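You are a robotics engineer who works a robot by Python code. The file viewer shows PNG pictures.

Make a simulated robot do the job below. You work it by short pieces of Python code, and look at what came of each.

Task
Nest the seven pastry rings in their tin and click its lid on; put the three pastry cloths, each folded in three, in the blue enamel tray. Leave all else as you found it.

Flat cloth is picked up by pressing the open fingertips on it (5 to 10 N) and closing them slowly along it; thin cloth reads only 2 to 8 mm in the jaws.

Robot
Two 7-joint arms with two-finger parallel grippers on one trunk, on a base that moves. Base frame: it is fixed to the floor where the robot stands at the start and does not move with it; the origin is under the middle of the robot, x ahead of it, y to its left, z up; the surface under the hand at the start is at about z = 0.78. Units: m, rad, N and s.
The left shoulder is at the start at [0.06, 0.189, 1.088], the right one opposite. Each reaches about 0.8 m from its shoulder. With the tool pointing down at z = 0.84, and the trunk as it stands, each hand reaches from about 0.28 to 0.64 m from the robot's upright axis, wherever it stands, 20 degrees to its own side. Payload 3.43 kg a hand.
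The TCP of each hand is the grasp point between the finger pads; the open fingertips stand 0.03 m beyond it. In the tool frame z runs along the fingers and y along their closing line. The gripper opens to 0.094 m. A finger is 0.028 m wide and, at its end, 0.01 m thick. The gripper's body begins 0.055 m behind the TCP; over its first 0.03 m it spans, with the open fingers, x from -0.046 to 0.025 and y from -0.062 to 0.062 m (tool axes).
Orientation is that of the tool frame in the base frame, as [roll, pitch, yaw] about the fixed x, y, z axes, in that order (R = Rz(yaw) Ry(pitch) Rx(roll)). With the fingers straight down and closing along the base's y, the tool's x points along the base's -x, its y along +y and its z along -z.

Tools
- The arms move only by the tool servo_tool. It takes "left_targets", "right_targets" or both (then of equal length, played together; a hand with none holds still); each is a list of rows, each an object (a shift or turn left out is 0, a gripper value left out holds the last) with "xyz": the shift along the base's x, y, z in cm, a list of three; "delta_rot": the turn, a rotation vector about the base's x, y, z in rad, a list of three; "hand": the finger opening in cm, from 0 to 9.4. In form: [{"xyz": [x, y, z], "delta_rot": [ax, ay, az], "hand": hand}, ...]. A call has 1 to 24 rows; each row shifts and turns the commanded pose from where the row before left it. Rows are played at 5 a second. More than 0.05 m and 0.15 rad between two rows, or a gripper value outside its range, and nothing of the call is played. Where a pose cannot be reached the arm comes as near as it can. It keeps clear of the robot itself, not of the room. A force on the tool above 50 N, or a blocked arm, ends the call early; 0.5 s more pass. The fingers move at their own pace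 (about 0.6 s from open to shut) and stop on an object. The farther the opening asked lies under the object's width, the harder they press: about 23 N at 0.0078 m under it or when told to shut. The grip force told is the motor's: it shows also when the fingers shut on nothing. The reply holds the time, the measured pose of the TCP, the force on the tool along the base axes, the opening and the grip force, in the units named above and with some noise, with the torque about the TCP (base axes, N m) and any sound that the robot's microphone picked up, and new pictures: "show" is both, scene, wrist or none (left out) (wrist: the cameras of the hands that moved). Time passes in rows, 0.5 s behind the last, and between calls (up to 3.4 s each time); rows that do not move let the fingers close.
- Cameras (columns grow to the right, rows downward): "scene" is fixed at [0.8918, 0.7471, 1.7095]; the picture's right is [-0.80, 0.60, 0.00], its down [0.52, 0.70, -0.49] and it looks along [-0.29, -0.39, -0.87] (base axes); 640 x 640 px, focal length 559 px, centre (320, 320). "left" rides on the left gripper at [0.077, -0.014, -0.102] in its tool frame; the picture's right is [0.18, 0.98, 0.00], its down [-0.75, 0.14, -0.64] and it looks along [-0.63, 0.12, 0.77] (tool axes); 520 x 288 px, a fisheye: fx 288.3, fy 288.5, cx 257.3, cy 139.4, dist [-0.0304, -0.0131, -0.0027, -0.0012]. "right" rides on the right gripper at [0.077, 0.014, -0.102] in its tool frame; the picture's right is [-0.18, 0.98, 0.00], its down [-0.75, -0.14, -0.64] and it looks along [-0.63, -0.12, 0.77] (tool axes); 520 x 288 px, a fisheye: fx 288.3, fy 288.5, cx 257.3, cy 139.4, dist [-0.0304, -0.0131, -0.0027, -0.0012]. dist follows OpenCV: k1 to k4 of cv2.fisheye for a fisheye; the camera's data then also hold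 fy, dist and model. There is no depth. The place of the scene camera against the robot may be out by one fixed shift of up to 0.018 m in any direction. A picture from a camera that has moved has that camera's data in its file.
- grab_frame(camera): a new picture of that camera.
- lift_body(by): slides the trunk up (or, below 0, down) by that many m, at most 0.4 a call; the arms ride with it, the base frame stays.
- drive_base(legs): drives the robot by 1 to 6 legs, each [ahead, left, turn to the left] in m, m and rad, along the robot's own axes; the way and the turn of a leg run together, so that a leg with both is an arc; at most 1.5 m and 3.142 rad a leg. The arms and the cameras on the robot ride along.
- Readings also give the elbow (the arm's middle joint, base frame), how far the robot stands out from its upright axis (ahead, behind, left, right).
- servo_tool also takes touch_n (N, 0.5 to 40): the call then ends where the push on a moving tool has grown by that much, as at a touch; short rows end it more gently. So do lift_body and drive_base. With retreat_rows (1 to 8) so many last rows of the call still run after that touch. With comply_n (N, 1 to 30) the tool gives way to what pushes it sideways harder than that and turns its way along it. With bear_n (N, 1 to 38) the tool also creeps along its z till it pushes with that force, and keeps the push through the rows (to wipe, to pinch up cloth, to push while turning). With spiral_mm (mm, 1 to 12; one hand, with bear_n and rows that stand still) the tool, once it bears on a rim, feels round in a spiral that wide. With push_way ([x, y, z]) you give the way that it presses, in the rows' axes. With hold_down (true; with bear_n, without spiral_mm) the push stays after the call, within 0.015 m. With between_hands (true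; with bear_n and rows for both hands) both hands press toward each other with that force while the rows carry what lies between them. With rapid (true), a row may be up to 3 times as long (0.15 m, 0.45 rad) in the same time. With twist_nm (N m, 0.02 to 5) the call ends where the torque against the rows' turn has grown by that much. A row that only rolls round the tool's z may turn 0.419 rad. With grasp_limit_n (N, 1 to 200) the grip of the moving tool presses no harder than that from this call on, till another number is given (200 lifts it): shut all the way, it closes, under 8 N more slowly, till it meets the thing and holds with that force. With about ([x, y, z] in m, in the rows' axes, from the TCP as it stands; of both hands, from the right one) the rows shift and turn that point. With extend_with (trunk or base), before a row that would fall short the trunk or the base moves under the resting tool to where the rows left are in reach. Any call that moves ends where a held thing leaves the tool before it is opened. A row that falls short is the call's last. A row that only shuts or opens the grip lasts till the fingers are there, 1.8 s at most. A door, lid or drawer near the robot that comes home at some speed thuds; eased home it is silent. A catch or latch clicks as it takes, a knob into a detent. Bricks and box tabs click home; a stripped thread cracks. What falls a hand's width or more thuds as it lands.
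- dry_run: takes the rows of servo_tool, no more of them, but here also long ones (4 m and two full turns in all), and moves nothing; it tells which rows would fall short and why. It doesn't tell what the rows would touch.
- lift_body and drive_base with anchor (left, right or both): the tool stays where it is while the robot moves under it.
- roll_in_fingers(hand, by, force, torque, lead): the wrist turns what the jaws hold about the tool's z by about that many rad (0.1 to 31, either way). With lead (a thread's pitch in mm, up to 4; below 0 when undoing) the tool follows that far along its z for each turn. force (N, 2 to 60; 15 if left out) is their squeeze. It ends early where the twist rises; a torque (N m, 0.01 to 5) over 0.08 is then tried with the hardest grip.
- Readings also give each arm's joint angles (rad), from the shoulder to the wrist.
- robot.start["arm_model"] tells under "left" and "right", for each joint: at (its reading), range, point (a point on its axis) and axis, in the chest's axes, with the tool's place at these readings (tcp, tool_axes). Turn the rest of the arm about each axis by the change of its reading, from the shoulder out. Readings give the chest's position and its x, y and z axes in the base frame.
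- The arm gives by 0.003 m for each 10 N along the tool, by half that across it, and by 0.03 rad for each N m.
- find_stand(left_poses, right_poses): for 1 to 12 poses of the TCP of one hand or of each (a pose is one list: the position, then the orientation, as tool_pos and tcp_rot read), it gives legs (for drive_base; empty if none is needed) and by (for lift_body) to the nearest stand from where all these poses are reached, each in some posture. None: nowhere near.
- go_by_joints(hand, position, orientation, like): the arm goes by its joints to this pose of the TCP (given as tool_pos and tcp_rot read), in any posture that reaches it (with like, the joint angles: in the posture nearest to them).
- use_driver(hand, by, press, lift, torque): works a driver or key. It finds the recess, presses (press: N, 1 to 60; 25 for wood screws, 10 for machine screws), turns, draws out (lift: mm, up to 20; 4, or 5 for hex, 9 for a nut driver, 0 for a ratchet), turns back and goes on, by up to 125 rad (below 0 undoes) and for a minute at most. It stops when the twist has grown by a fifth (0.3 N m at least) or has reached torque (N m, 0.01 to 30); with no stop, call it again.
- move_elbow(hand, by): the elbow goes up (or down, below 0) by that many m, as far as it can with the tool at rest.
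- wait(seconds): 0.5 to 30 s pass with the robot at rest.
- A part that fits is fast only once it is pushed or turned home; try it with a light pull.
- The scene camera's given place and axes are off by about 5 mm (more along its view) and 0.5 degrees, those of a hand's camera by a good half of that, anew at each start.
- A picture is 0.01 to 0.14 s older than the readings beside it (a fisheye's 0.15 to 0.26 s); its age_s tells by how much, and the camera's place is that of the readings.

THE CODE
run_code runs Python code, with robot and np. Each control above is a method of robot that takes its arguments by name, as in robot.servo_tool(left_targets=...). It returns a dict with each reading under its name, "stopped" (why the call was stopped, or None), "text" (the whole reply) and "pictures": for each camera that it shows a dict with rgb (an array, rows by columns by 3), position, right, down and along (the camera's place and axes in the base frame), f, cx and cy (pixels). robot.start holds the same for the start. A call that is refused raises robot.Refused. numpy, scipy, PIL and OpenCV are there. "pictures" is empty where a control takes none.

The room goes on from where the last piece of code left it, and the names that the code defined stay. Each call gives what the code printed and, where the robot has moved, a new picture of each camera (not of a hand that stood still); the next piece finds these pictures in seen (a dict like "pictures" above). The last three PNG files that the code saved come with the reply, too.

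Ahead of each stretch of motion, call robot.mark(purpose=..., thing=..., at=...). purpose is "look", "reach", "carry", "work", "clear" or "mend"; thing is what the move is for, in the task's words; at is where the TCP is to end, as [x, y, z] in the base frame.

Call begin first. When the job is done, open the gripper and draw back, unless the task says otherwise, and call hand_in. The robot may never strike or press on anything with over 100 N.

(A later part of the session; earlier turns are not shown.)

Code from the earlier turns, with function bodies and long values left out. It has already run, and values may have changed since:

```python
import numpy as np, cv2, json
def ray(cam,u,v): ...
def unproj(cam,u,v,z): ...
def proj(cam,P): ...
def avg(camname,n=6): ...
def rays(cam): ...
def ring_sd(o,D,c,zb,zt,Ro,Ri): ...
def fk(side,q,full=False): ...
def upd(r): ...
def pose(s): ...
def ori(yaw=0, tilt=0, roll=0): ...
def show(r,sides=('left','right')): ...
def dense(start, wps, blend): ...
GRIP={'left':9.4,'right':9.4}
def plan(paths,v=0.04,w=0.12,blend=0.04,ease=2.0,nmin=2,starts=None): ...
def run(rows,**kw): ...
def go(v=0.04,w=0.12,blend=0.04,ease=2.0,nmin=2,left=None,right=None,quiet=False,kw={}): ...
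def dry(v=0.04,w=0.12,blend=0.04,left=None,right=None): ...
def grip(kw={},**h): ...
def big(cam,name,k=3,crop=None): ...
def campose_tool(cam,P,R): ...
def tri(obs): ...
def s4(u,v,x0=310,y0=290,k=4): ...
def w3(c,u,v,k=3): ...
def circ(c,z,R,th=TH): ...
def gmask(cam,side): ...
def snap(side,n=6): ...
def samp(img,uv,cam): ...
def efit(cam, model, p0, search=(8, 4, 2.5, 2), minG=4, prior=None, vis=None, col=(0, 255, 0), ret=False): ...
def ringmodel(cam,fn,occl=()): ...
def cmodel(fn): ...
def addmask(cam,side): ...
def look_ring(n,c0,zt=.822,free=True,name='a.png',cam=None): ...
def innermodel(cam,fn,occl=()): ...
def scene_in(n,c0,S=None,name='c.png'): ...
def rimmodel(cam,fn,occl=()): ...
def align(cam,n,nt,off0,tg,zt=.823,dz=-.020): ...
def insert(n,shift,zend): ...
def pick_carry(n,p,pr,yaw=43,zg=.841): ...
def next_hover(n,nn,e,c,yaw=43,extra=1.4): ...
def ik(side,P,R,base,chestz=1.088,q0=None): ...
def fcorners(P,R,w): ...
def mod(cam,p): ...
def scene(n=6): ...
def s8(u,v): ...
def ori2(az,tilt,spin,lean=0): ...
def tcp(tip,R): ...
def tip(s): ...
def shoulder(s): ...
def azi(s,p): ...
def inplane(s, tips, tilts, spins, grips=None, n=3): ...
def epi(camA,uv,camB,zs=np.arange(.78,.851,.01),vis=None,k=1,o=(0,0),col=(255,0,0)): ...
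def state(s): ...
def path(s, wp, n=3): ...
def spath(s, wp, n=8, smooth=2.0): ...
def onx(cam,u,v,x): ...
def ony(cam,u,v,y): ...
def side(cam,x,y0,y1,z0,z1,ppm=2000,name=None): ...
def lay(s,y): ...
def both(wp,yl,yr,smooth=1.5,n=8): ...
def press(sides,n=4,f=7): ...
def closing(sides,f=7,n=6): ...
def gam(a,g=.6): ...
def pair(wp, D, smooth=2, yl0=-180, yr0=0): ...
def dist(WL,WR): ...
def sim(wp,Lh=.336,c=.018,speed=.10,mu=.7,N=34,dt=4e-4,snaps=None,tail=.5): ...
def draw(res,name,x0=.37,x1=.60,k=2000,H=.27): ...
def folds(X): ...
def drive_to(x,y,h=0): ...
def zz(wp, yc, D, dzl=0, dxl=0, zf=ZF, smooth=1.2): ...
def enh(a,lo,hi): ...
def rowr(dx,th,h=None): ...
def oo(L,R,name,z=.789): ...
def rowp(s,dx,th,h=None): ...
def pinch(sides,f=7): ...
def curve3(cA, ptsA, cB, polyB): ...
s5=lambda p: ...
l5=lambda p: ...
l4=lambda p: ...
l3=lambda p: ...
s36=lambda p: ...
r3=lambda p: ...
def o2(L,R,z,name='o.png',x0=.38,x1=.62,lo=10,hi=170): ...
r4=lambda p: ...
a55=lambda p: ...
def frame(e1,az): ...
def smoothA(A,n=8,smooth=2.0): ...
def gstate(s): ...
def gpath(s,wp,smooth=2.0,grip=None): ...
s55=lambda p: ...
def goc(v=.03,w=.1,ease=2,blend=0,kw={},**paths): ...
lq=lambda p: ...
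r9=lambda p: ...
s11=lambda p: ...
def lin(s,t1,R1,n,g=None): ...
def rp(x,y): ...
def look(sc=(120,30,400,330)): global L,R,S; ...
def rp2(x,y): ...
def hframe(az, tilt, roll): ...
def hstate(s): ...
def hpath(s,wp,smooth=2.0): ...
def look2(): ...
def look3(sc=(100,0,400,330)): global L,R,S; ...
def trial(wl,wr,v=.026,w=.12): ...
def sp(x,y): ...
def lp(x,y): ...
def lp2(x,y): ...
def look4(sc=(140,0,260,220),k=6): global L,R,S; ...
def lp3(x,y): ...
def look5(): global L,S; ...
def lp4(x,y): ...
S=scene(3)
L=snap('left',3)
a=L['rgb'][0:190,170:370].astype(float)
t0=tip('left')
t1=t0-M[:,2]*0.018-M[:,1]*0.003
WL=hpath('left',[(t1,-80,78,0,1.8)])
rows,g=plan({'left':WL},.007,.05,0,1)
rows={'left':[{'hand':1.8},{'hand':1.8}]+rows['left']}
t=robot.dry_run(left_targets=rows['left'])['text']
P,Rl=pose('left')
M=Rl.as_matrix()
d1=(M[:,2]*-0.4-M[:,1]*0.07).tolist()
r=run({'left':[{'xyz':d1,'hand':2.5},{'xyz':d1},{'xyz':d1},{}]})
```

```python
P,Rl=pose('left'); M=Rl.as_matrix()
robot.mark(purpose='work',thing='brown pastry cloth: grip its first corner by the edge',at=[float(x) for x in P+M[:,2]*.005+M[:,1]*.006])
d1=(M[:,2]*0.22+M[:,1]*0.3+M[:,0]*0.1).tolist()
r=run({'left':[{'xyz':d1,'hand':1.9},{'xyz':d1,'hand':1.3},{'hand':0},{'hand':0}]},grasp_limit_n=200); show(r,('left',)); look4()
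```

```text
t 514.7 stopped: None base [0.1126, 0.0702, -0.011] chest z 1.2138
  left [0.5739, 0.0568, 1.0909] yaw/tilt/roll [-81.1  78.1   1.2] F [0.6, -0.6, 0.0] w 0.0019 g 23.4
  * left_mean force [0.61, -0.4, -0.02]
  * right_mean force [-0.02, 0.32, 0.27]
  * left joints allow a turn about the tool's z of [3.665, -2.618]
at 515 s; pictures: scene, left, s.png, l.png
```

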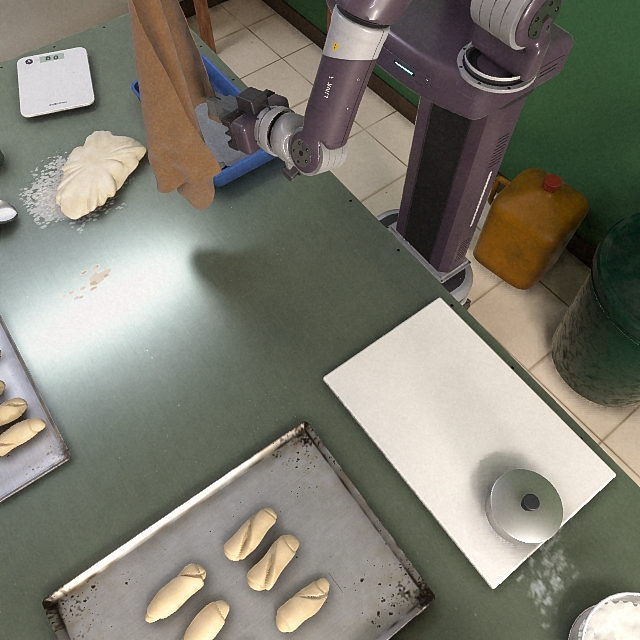

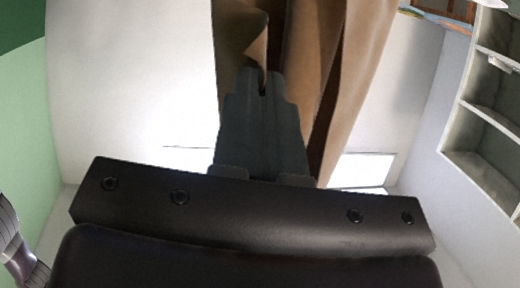

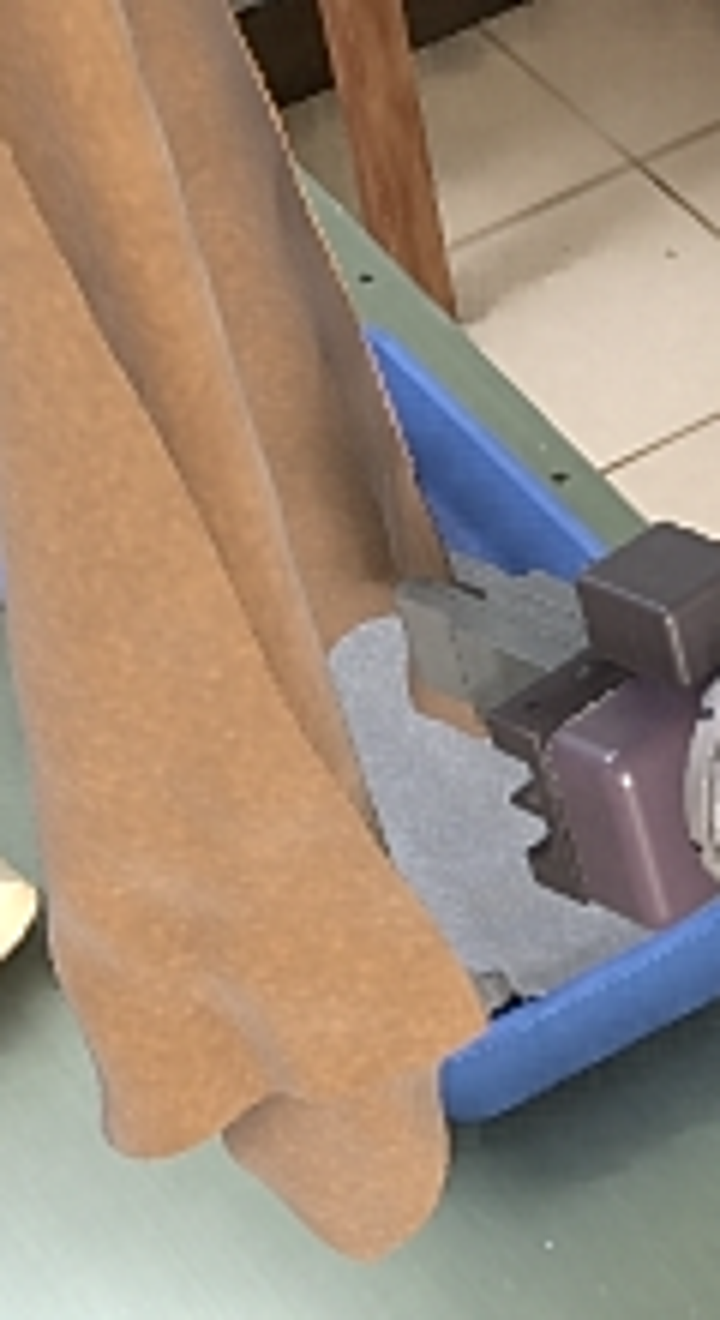

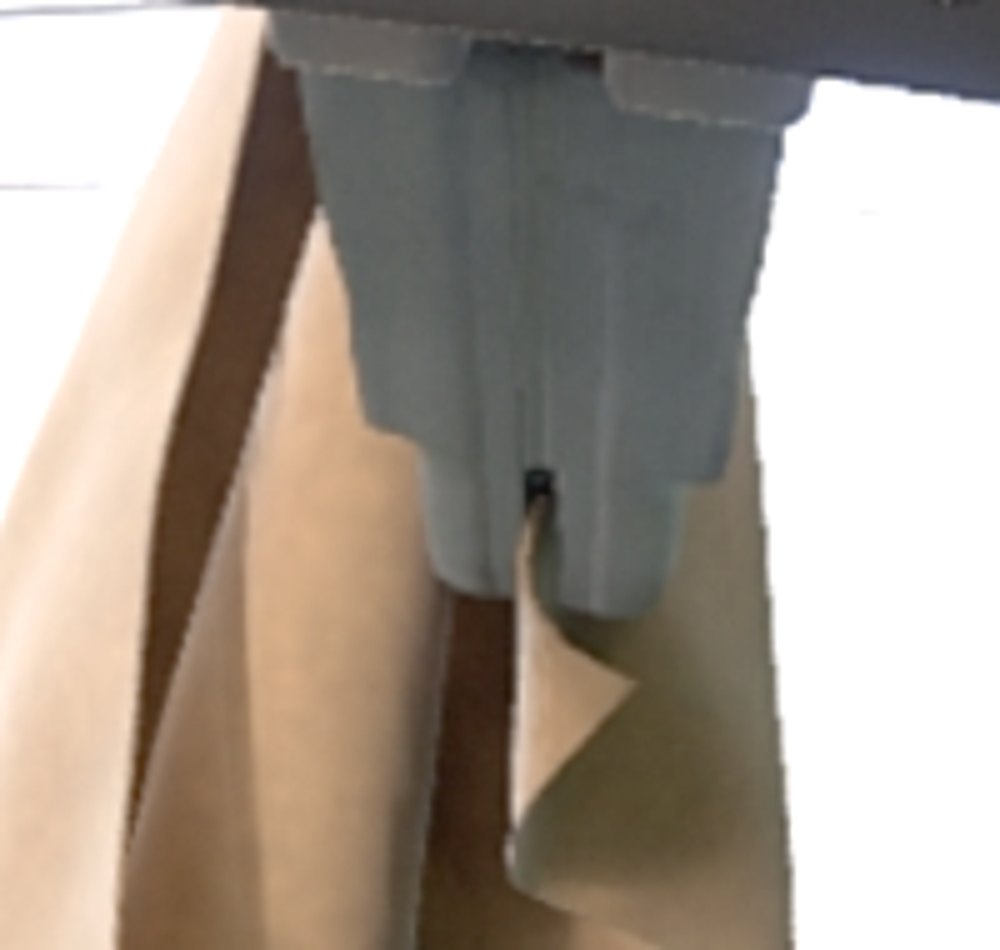

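```python
wl=[([0.56,0.085,1.115],69,-20,-72),([0.545,0.135,1.155],56,0,-65),([0.528,0.17,1.20],36,0,-78),([0.5126,0.172,1.217],19,0,-90)]
wr=[([0.61,-0.005,1.305],39,0,165),([0.585,-0.015,1.30],36,0,145),([0.545,-0.04,1.27],28,0,115),([0.5126,-0.060,1.217],19,0,90)]
WL=gpath('left',wl); WR=gpath('right',wr)
D_=[np.linalg.norm((a[0]+a[1].apply([0,0,.03]))-(b[0]+b[1].apply([0,0,.03]))) for a,b in zip(WL,WR)]; print(np.round(D_,3))
rows,g=plan({'left':WL,'right':WR},.024,.105,0,3); N=len(rows['left']); print(N)
t=robot.dry_run(left_targets=rows['left'][:24],right_targets=rows['right'][:24])['text']; print(t)
if N<=24 and 'every row' in t:
    robot.mark(purpose='carry',thing='brown pastry cloth to the blue enamel tray',at=[float(x) for x in WL[-1][0]])
    r=run(rows); show(r,('left','right')); look3((60,0,400,330)); print(r['left_joint angles'],r['right_joint angles'])
```

```text
[0.229 0.226 0.224 0.222 0.22  0.218 0.216 0.215 0.214 0.212 0.211 0.211
 0.21  0.21  0.21  0.21  0.21  0.21  0.211 0.212 0.213 0.215 0.217 0.219
 0.22  0.221 0.223 0.224 0.225 0.227 0.229 0.232]
24
every row is in reach
t 520.4 stopped: None base [0.1126, 0.0702, -0.011] chest z 1.2167
  left [0.5034, 0.1738, 1.2462] yaw/tilt/roll [-90.7   4.6  18.7] F [0.4, -0.1, 0.5] w 0.0019 g 23.0
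  right [0.502, -0.0619, 1.2455] yaw/tilt/roll [ 90.6   3.  -18.8] F [-0.1, 0.1, 0.6] w 0.0019 g 23.3
  * left joints allow a turn about the tool's z of [1.571, -4.189]
  * right joints allow a turn about the tool's z of [4.363, -1.571]
[-0.246, -0.157, 0.166, 2.033, -0.003, 0.763, -1.311] [-0.187, -0.161, 0.157, 2.049, -0.007, 0.763, -1.391]
at 523 s; pictures: scene, right, left, s.png, r.png, l.png
```

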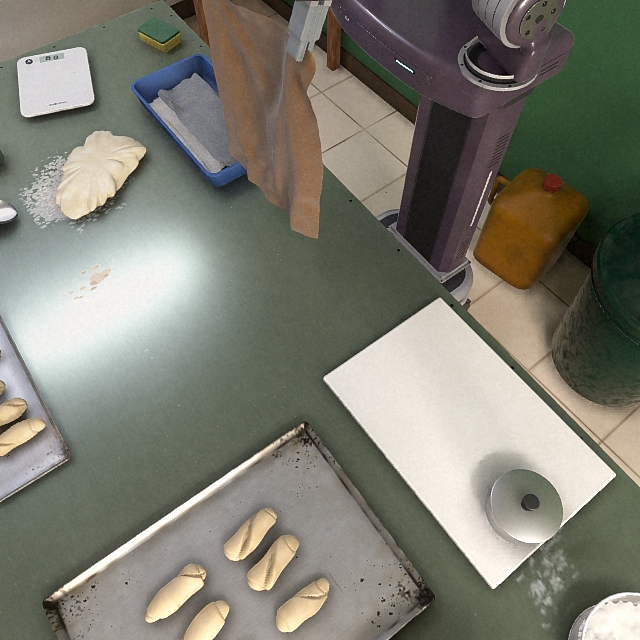

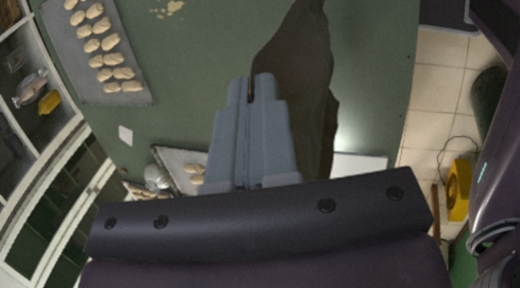

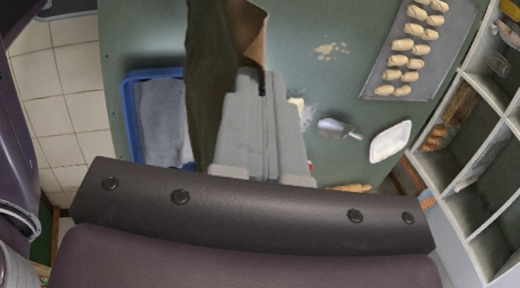

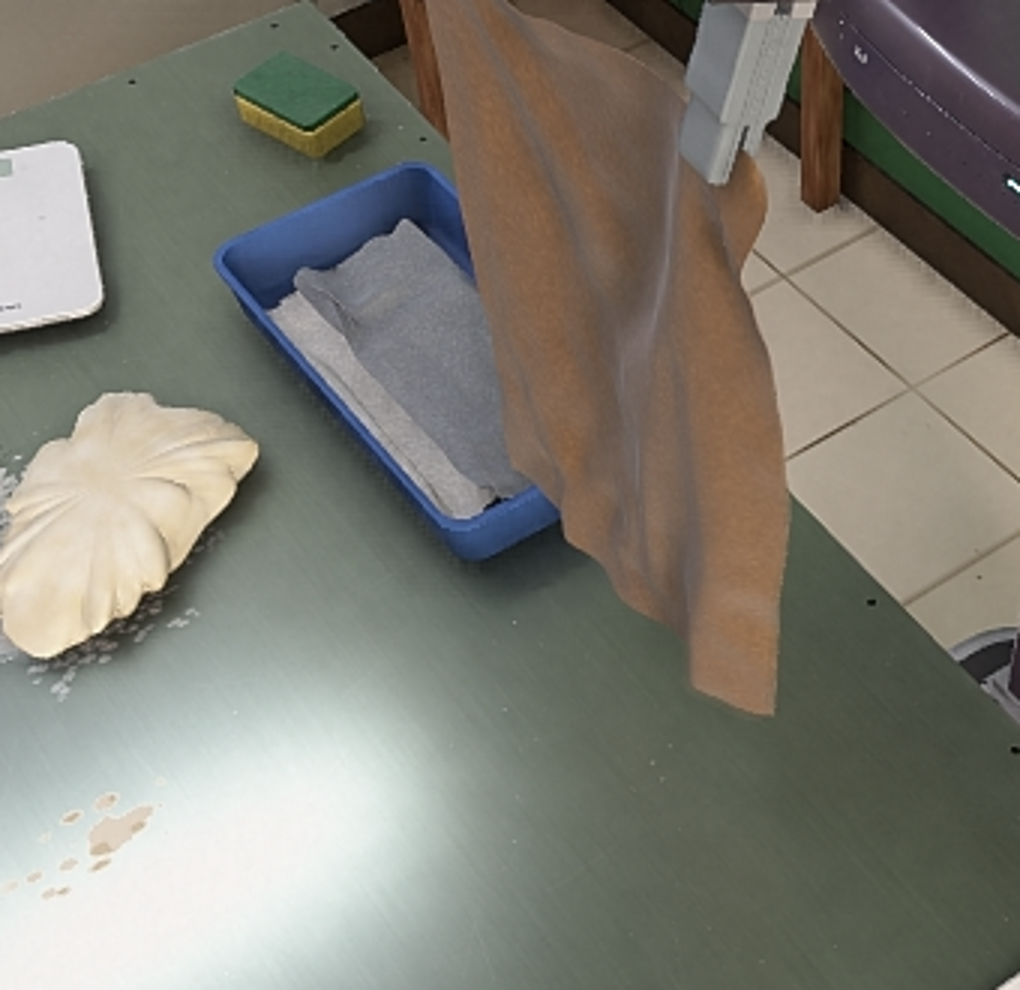

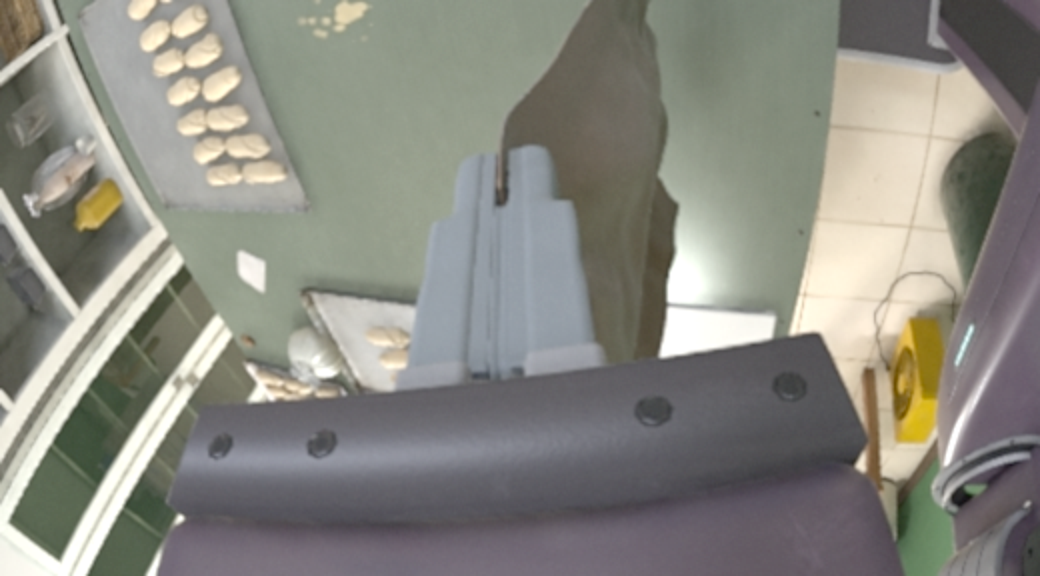

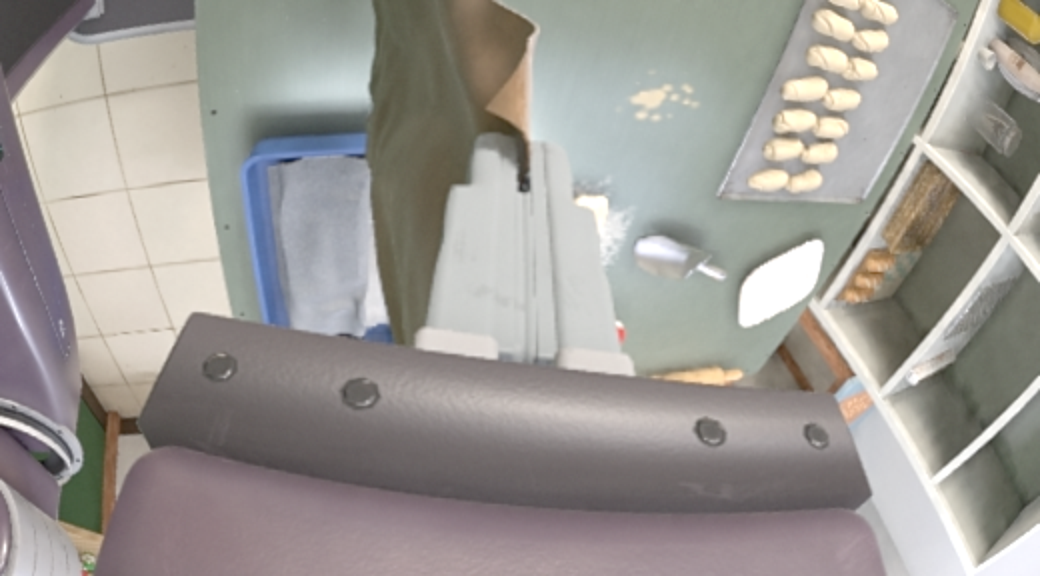

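```python
r=run({'left':[{'xyz':[0,.2,0]},{'xyz':[0,.2,0]},{},{},{}],'right':[{'xyz':[0,-.2,0]},{'xyz':[0,-.2,0]},{},{},{}]}); show(r,('left','right'))
print(np.linalg.norm(tip('left')-tip('right')))
look3((170,0,370,270)); big(S,'s.png',4,(170,0,370,270))
```

```text
t 524.3 stopped: None base [0.1126, 0.0702, -0.011] chest z 1.2167
  left [0.5036, 0.178, 1.2458] yaw/tilt/roll [-90.7   4.6  18.7] F [0.6, -0.7, 0.0] w 0.0019 g 23.2
  right [0.5022, -0.0653, 1.2451] yaw/tilt/roll [ 90.1   3.  -18.8] F [-0.7, 0.3, 0.3] w 0.0019 g 22.7
  * left_mean force [0.66, -0.57, 0.13]
  * right_mean force [-0.58, 0.15, 0.37]
  * left joints allow a turn about the tool's z of [1.571, -4.363]
  * right joints allow a turn about the tool's z of [4.363, -1.571]
0.239427405479558
at 525 s; pictures: scene, right, left, r.png, l.png, s.png
```

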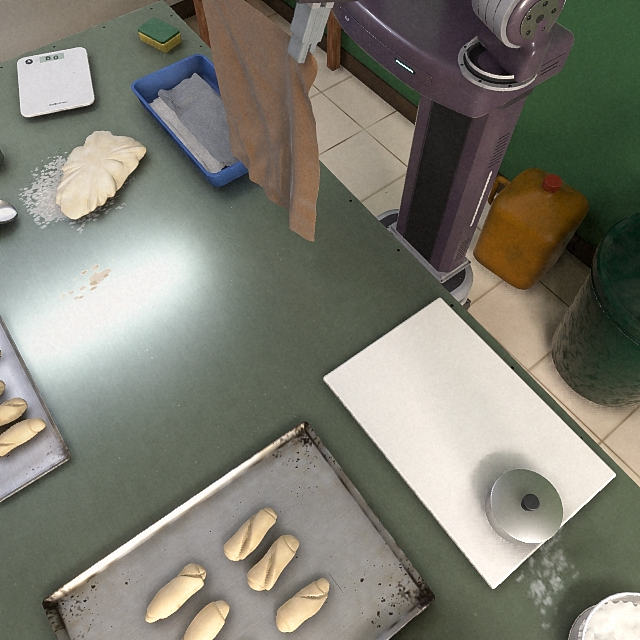

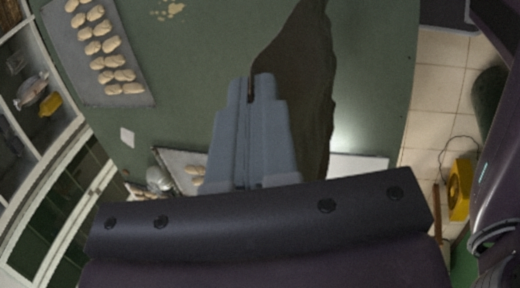

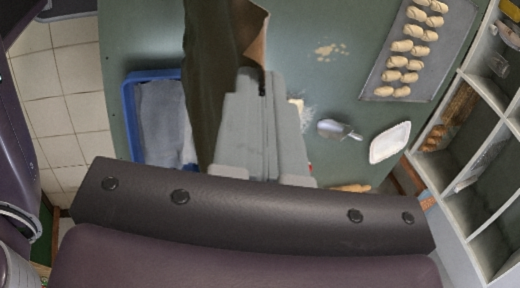

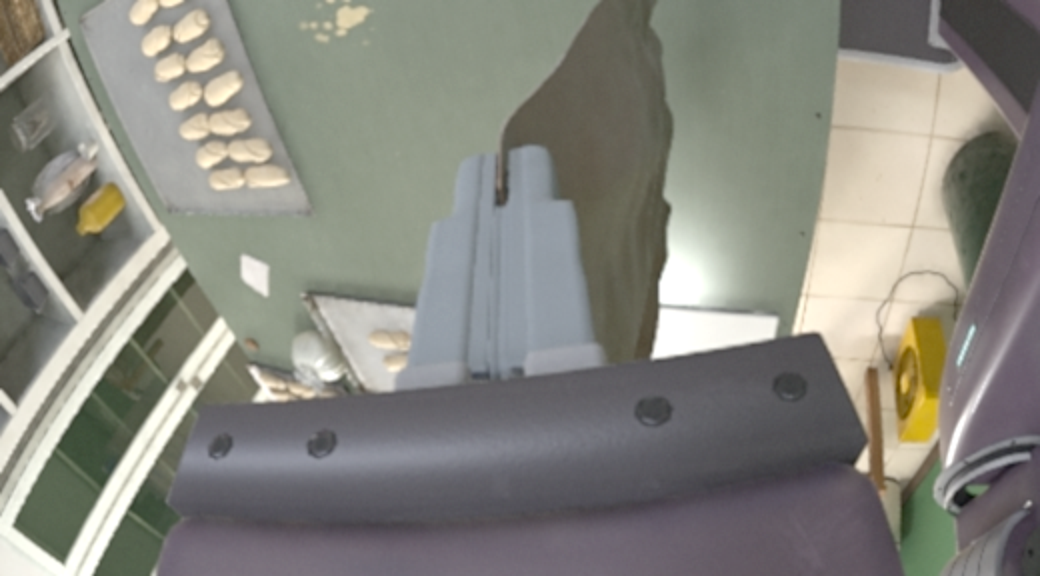

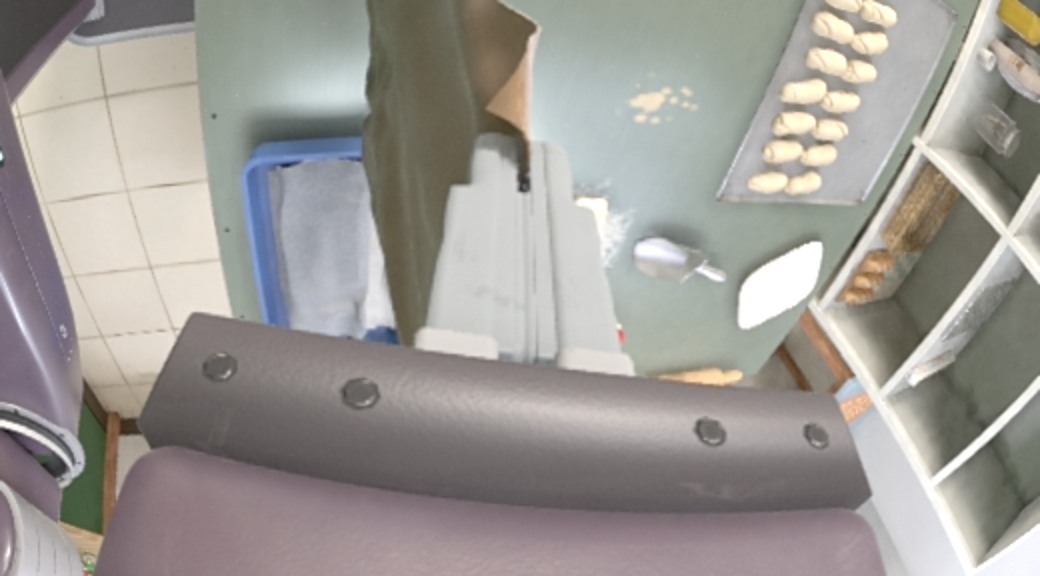

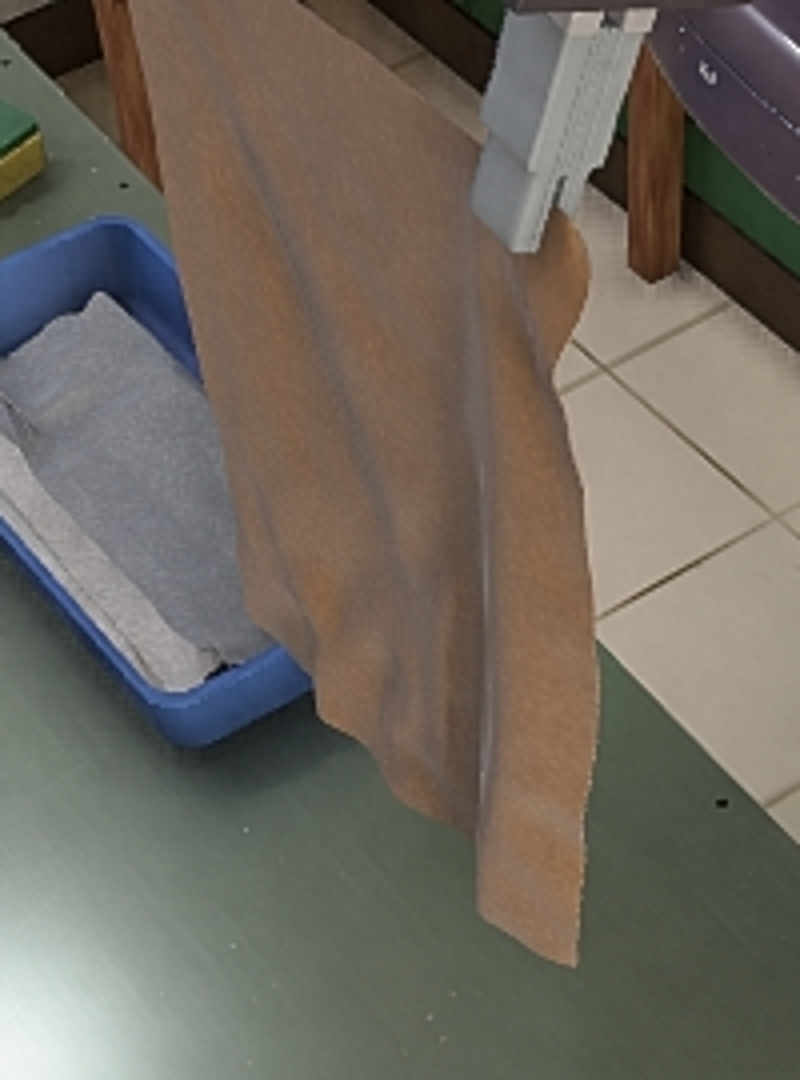

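```python
S=scene(8); R=snap('right',8); L=snap('left',8)
tl=tip('left'); tr=tip('right'); print(tl,tr)
c=np.array(S['position'])
for nm,q in [('H',(232.3,155.3)),('h1',(250,179.5)),('h2',(270,200)),('h3',(290,228)),('F',(314,241))]:
    d_=ray(S,*q); print(nm)
    for z in (.85,.86,.87,.88):
        X=c+d_*(z-c[2])/d_[2]; print('  ',X.round(3),np.round(proj(R,X)),np.round(proj(L,X)))
a=R['rgb'][0:190,260:380].astype(float); big(np.clip((a/255)**0.6*255*1.3,0,255).astype(np.uint8),'r.png',6)
a=L['rgb'][0:190,160:280].astype(float); big(np.clip((a/255)**0.6*255*1.3,0,255).astype(np.uint8),'l.png',6)
big(S,'s.png',6,(215,130,335,255))
```

```text
[0.51319707 0.17561591 1.21747665] [ 0.51187867 -0.06380674  1.21674346]
H
   [ 0.514 -0.079  0.85 ] [324. -41.] [179.  85.]
   [ 0.519 -0.069  0.86 ] [321. -34.] [182.  84.]
   [ 0.523 -0.06   0.87 ] [318. -28.] [184.  83.]
   [ 0.528 -0.05   0.88 ] [315. -21.] [188.  82.]
h1
   [0.523 0.    0.85 ] [324.   3.] [185.  51.]
   [0.527 0.009 0.86 ] [322.   9.] [188.  50.]
   [0.531 0.018 0.87 ] [319.  16.] [191.  48.]
   [0.536 0.026 0.88 ] [316.  22.] [195.  46.]
h2
   [0.521 0.07  0.85 ] [329.  38.] [187.  18.]
   [0.526 0.078 0.86 ] [326.  44.] [190.  16.]
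   [0.53  0.085 0.87 ] [324.  51.] [194.  14.]
   [0.535 0.093 0.88 ] [321.  57.] [198.  11.]
h3
   [0.531 0.151 0.85 ] [327.  76.] [197. -25.]
   [0.535 0.158 0.86 ] [324.  81.] [201. -28.]
   [0.54  0.165 0.87 ] [322.  87.] [205. -30.]
   [0.544 0.172 0.88 ] [319.  93.] [210. -33.]
F
   [0.513 0.204 0.85 ] [337.  98.] [191. -55.]
   [0.518 0.21  0.86 ] [334. 103.] [195. -57.]
   [0.522 0.216 0.87 ] [332. 108.] [199. -60.]
   [0.527 0.222 0.88 ] [329. 114.] [204. -63.]
at 525 s; pictures: r.png, l.png, s.png
```

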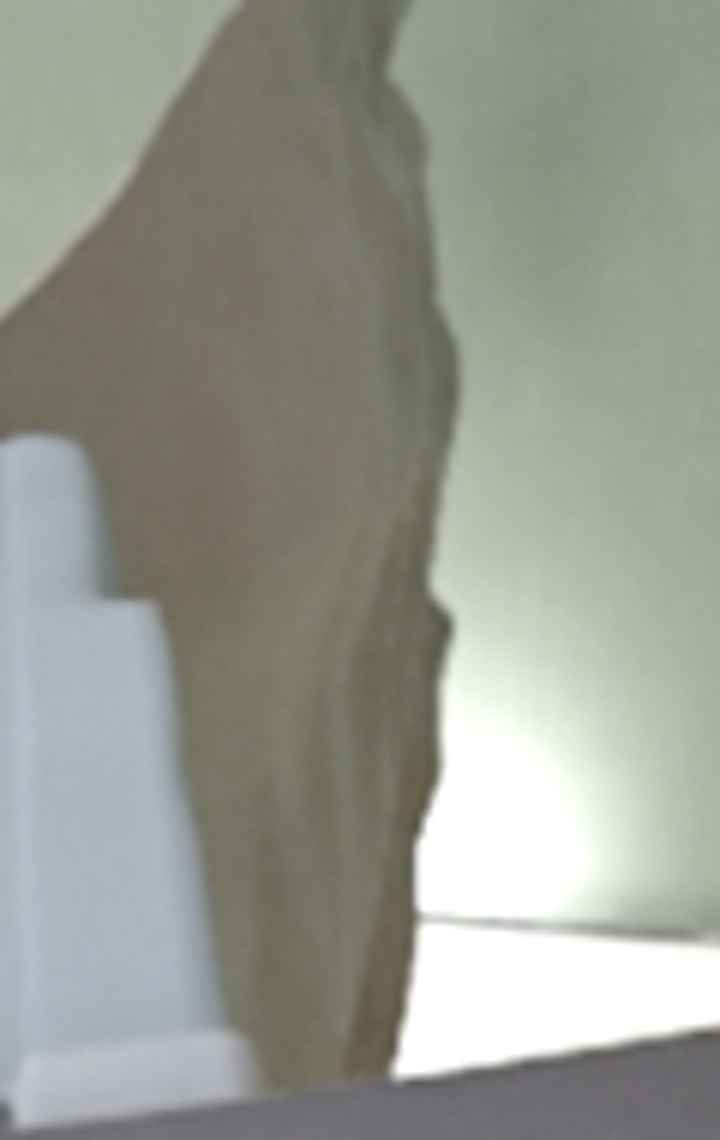

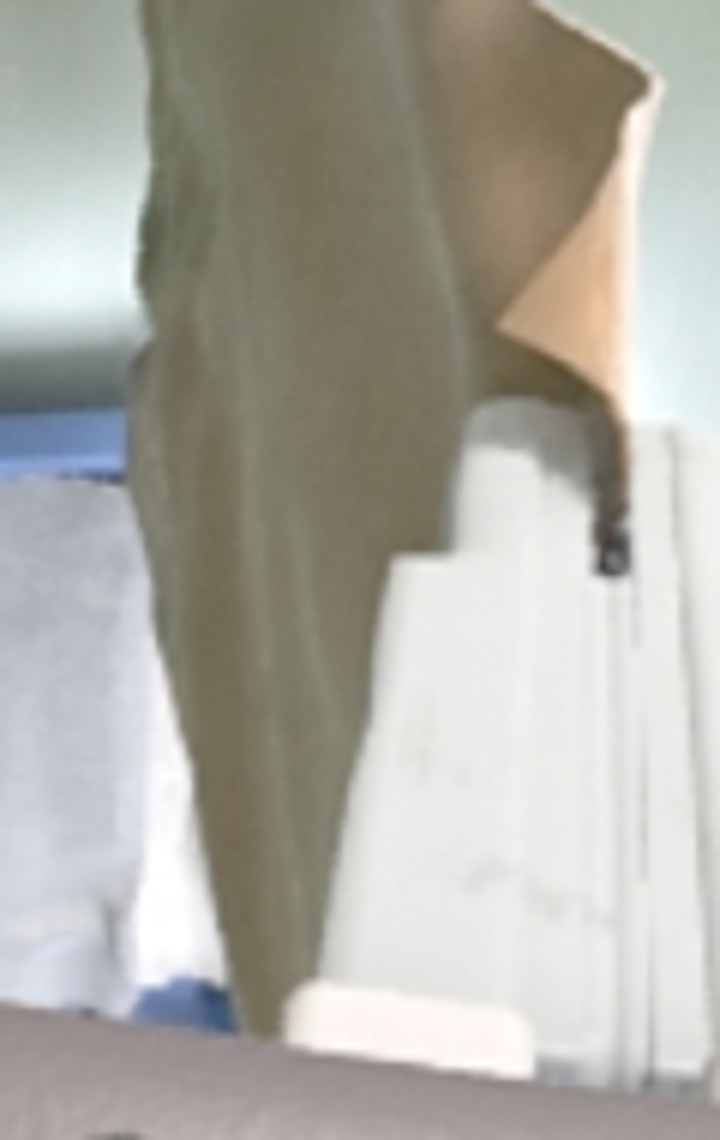

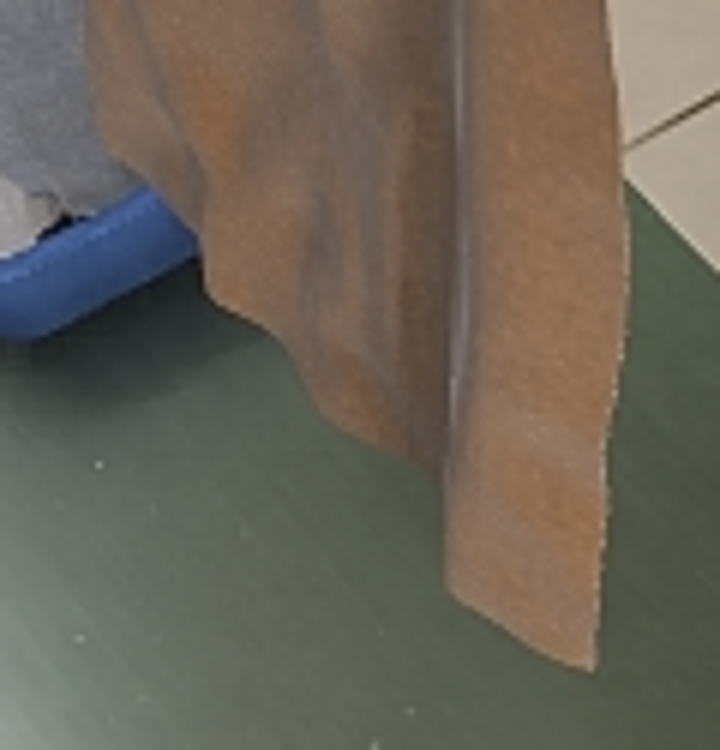

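```python
robot.mark(purpose='carry',thing='brown pastry cloth to the blue enamel tray',at=[0.465,-0.131,1.246])
r=drive_to(.075,-.243)
S=scene(2); S=scene(4); R=snap('right',6); L=snap('left',6)
print(tip('left'),tip('right'))
big(S,'s.png',4,(100,0,320,220))
a=R['rgb'].astype(float); big(np.clip((a/255)**0.7*255*1.15,0,255).astype(np.uint8),'r.png',2)
a=L['rgb'].astype(float); big(np.clip((a/255)**0.7*255*1.15,0,255).astype(np.uint8),'l.png',2)
```

```text
t 527.4 stopped: None base [0.0782, -0.2455, -0.019] chest z 1.2169
  left [0.4655, -0.1407, 1.2454] yaw/tilt/roll [-91.1   5.   18.4] F [0.4, -0.6, 0.0] w 0.0019 g 22.7
  right [0.4627, -0.3845, 1.2462] yaw/tilt/roll [ 89.7   3.2 -18.6] F [-0.5, 0.5, 0.5] w 0.0019 g 23.2
[ 0.47493153 -0.14336029  1.21704565] [ 0.47227583 -0.38295837  1.21781115]
at 530 s; pictures: scene, right, left, s.png, r.png, l.png
```

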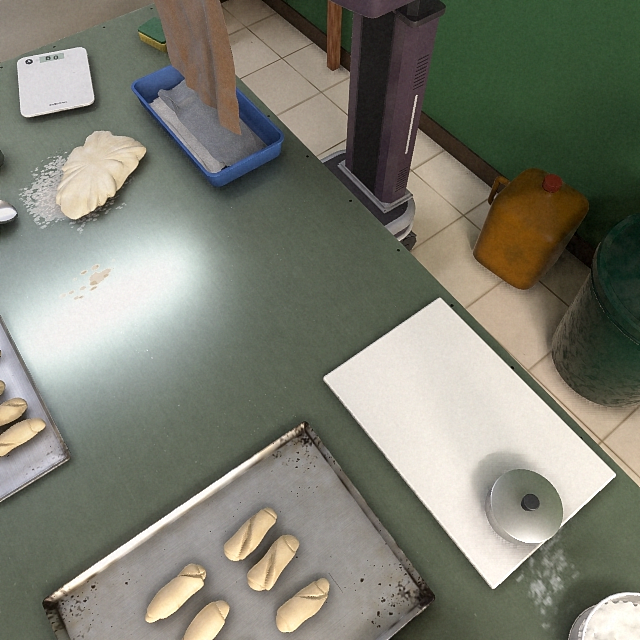

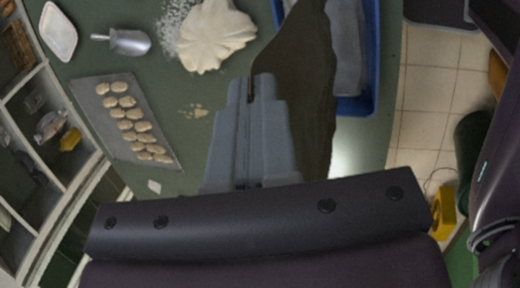

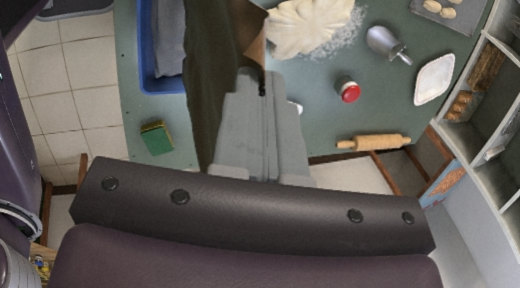

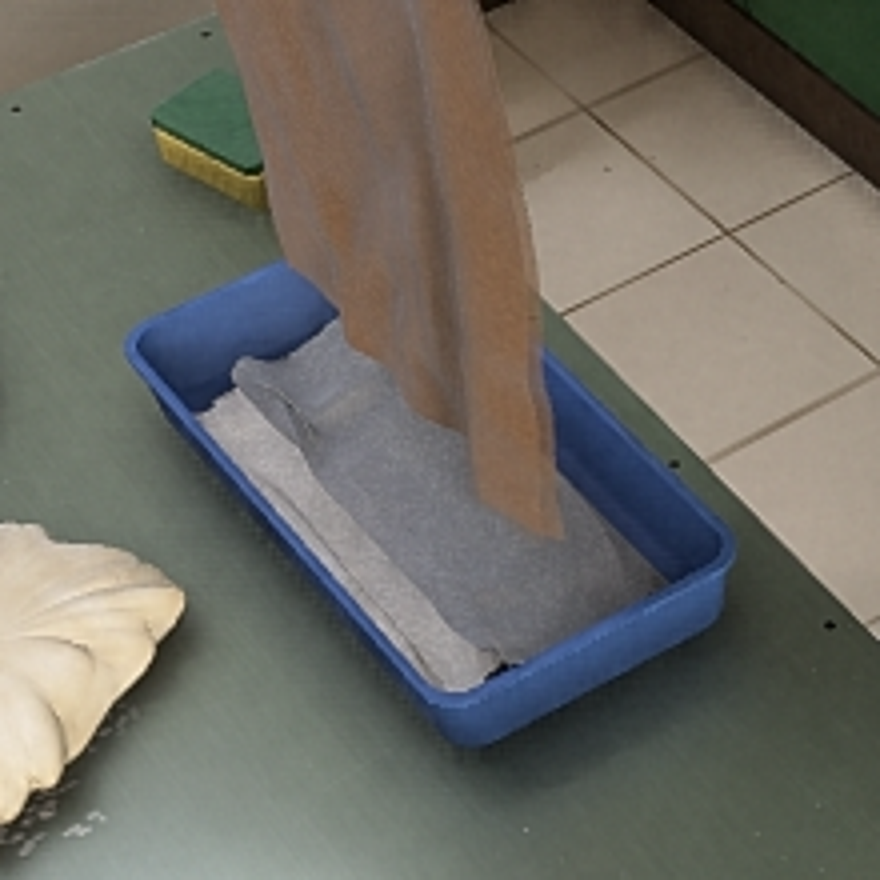

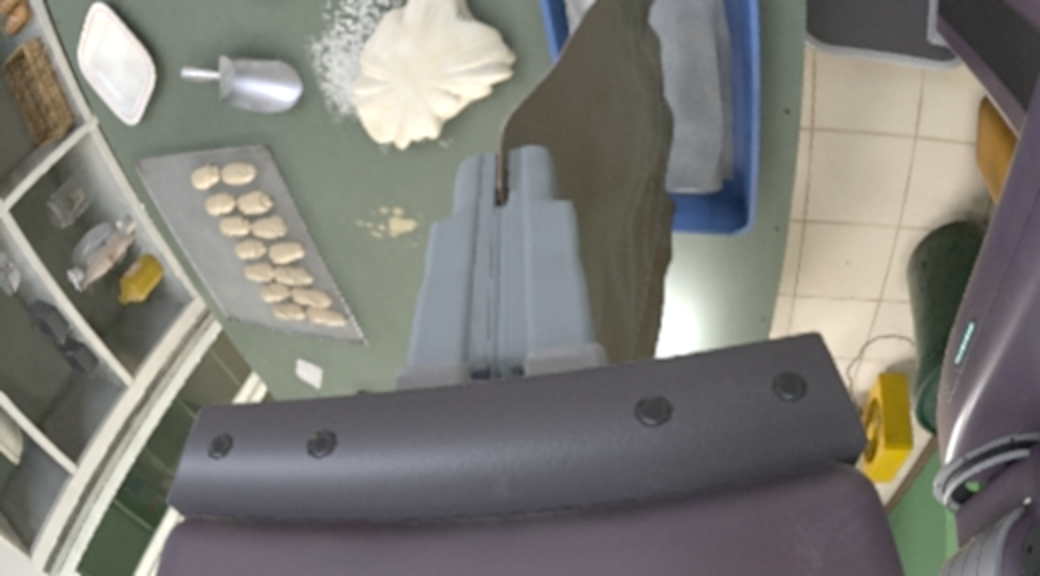

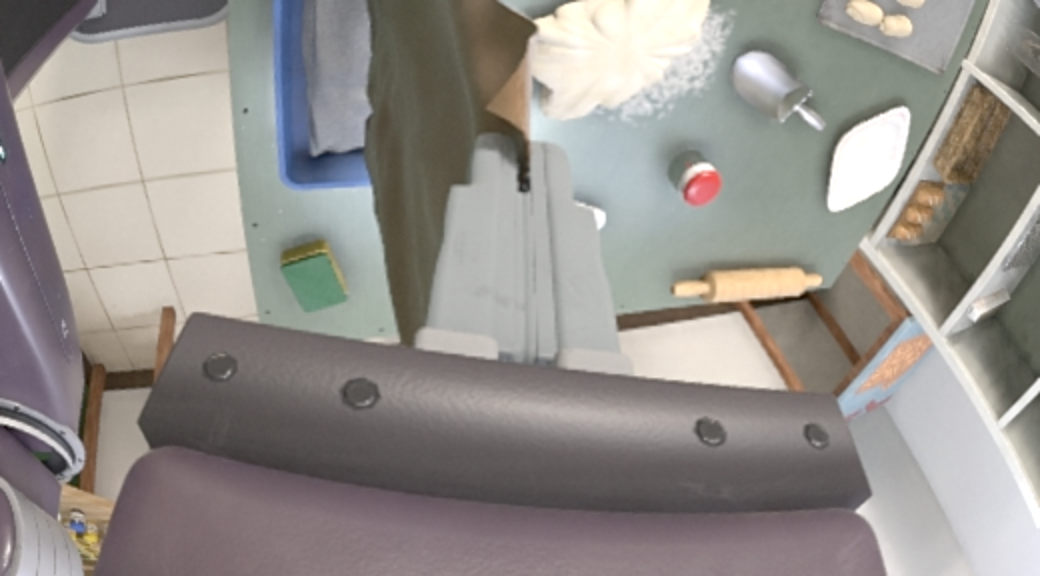

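```python
YC=-.256; D=.2394
WL,WR=zz([(0.44,.402,15),(0.417,.375,12),(0.414,.357,11),(0.436,.350,10),(0.461,.337,10),(0.505,.300,9),(0.56,.252,8)],YC,D,zf=.801,dzl=0)
robot.mark(purpose='work',thing='brown pastry cloth, folded in three into the tray',at=[0.556,-0.376,1.083])
r=goc(left=WL,right=WR,v=.0115,ease=2.5)
def look6():
    global S,R,L
    S=scene(2); S=scene(8); R=snap('right',6); L=snap('left',6)
    a=S['rgb'][20:200,110:300].astype(float); big(np.clip((a/255)**0.85*255*1.2,0,255).astype(np.uint8),'s.png',5)
    a=R['rgb'][0:200,200:500].astype(float); big(np.clip((a/255)**0.7*255*1.15,0,255).astype(np.uint8),'r.png',3)
    a=L['rgb'][0:200,20:320].astype(float); big(np.clip((a/255)**0.7*255*1.15,0,255).astype(np.uint8),'l.png',3)
if r: look6()
```

```text
rows 26
t 536.5 stopped: None base [0.0782, -0.2455, -0.019] chest z 1.2123
  left [0.5564, -0.1379, 1.0829] yaw/tilt/roll [-90.1   1.4   7.7] F [0.3, -0.4, -0.1] w 0.0019 g 23.0
  right [0.5563, -0.3788, 1.0829] yaw/tilt/roll [90.2  1.2 -8.1] F [-0.4, 0.0, 0.3] w 0.0019 g 22.9
  * left joints allow a turn about the tool's z of [1.571, -4.363]
  * right joints allow a turn about the tool's z of [4.363, -1.571]
at 537 s; pictures: scene, right, left, s.png, r.png, l.png
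```

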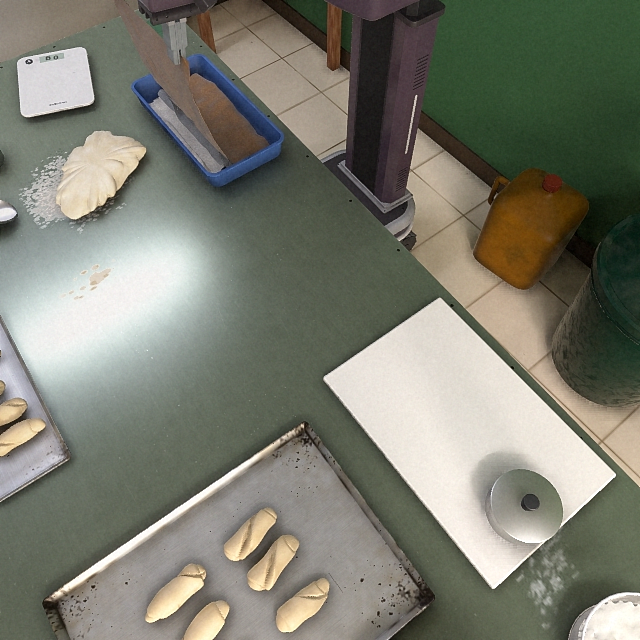

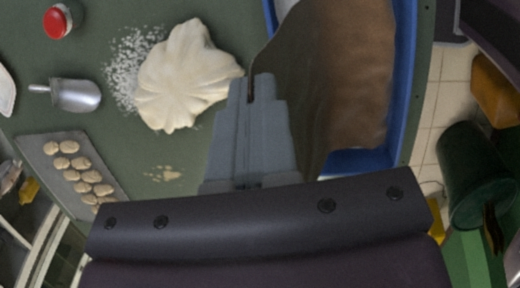

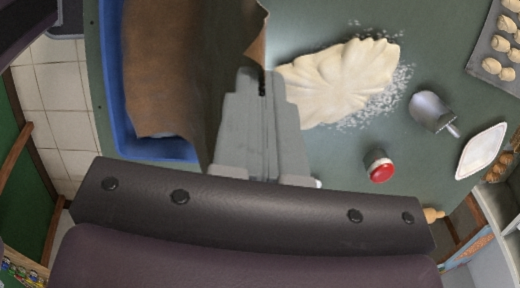

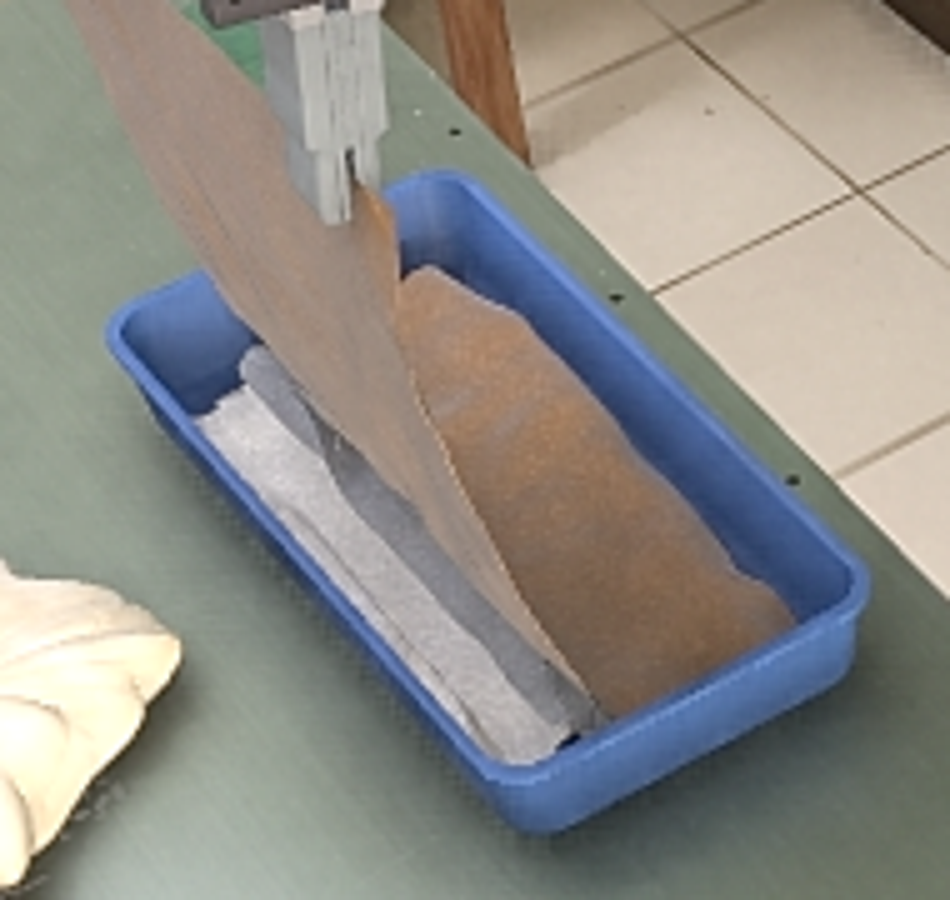

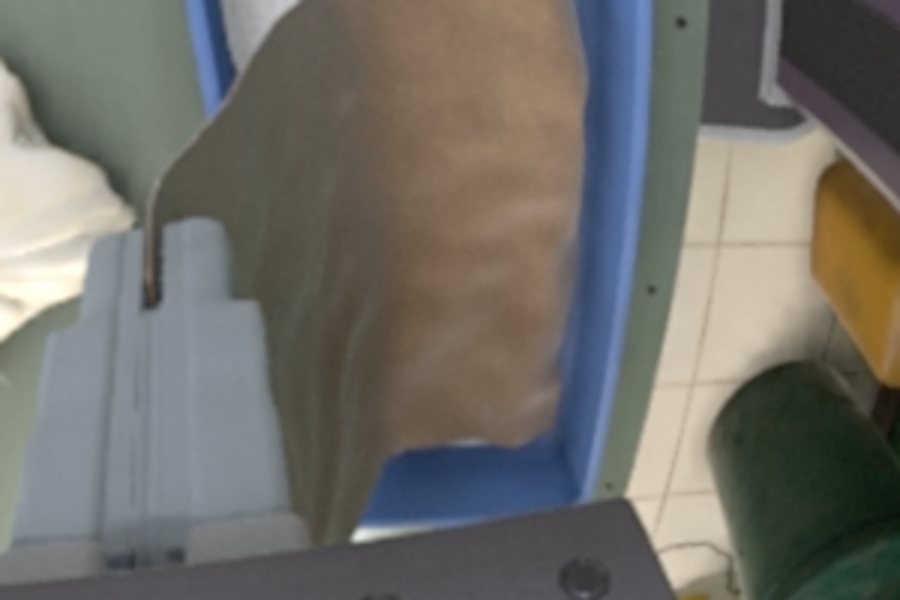

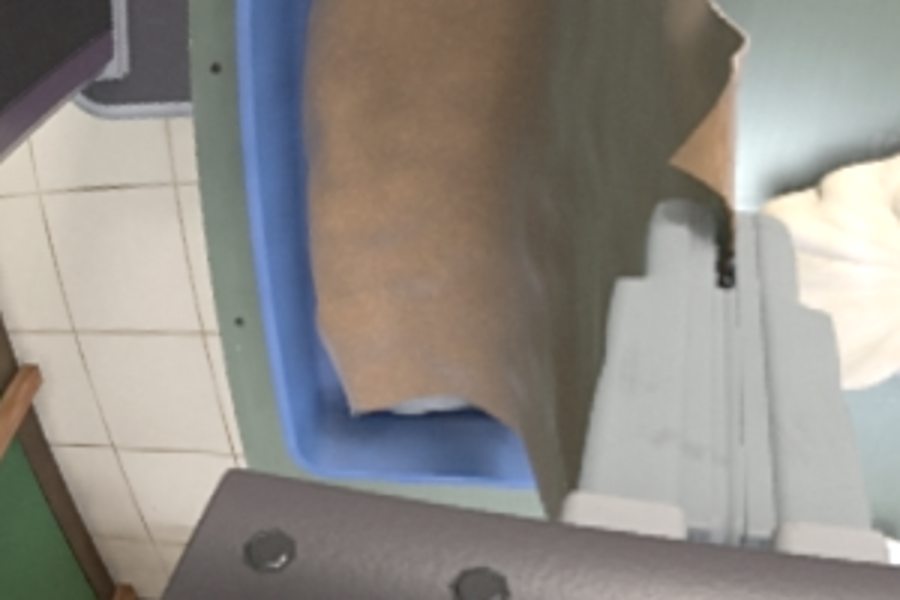

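```python
o2(L,R,0.80)
print(unproj(L,20+353/3,413/3,0.80),unproj(R,200+552/3,430/3,0.795),unproj(L,20+308/3,150/3,0.795),unproj(R,200+585/3,100/3,0.795))
print(tri([(L,20+353/3,413/3),(S,110+425/5,20+267/5)]))
```

```text
[ 0.42645285 -0.40887279  0.8       ] [ 0.41040117 -0.09270302  0.795     ] [ 0.41135306 -0.24067957  0.795     ] [ 0.40809417 -0.30557018  0.795     ]
(array([ 0.43450478, -0.37333268,  0.83611939]), [2.6, 2.6])
at 537 s; pictures: o.png
```

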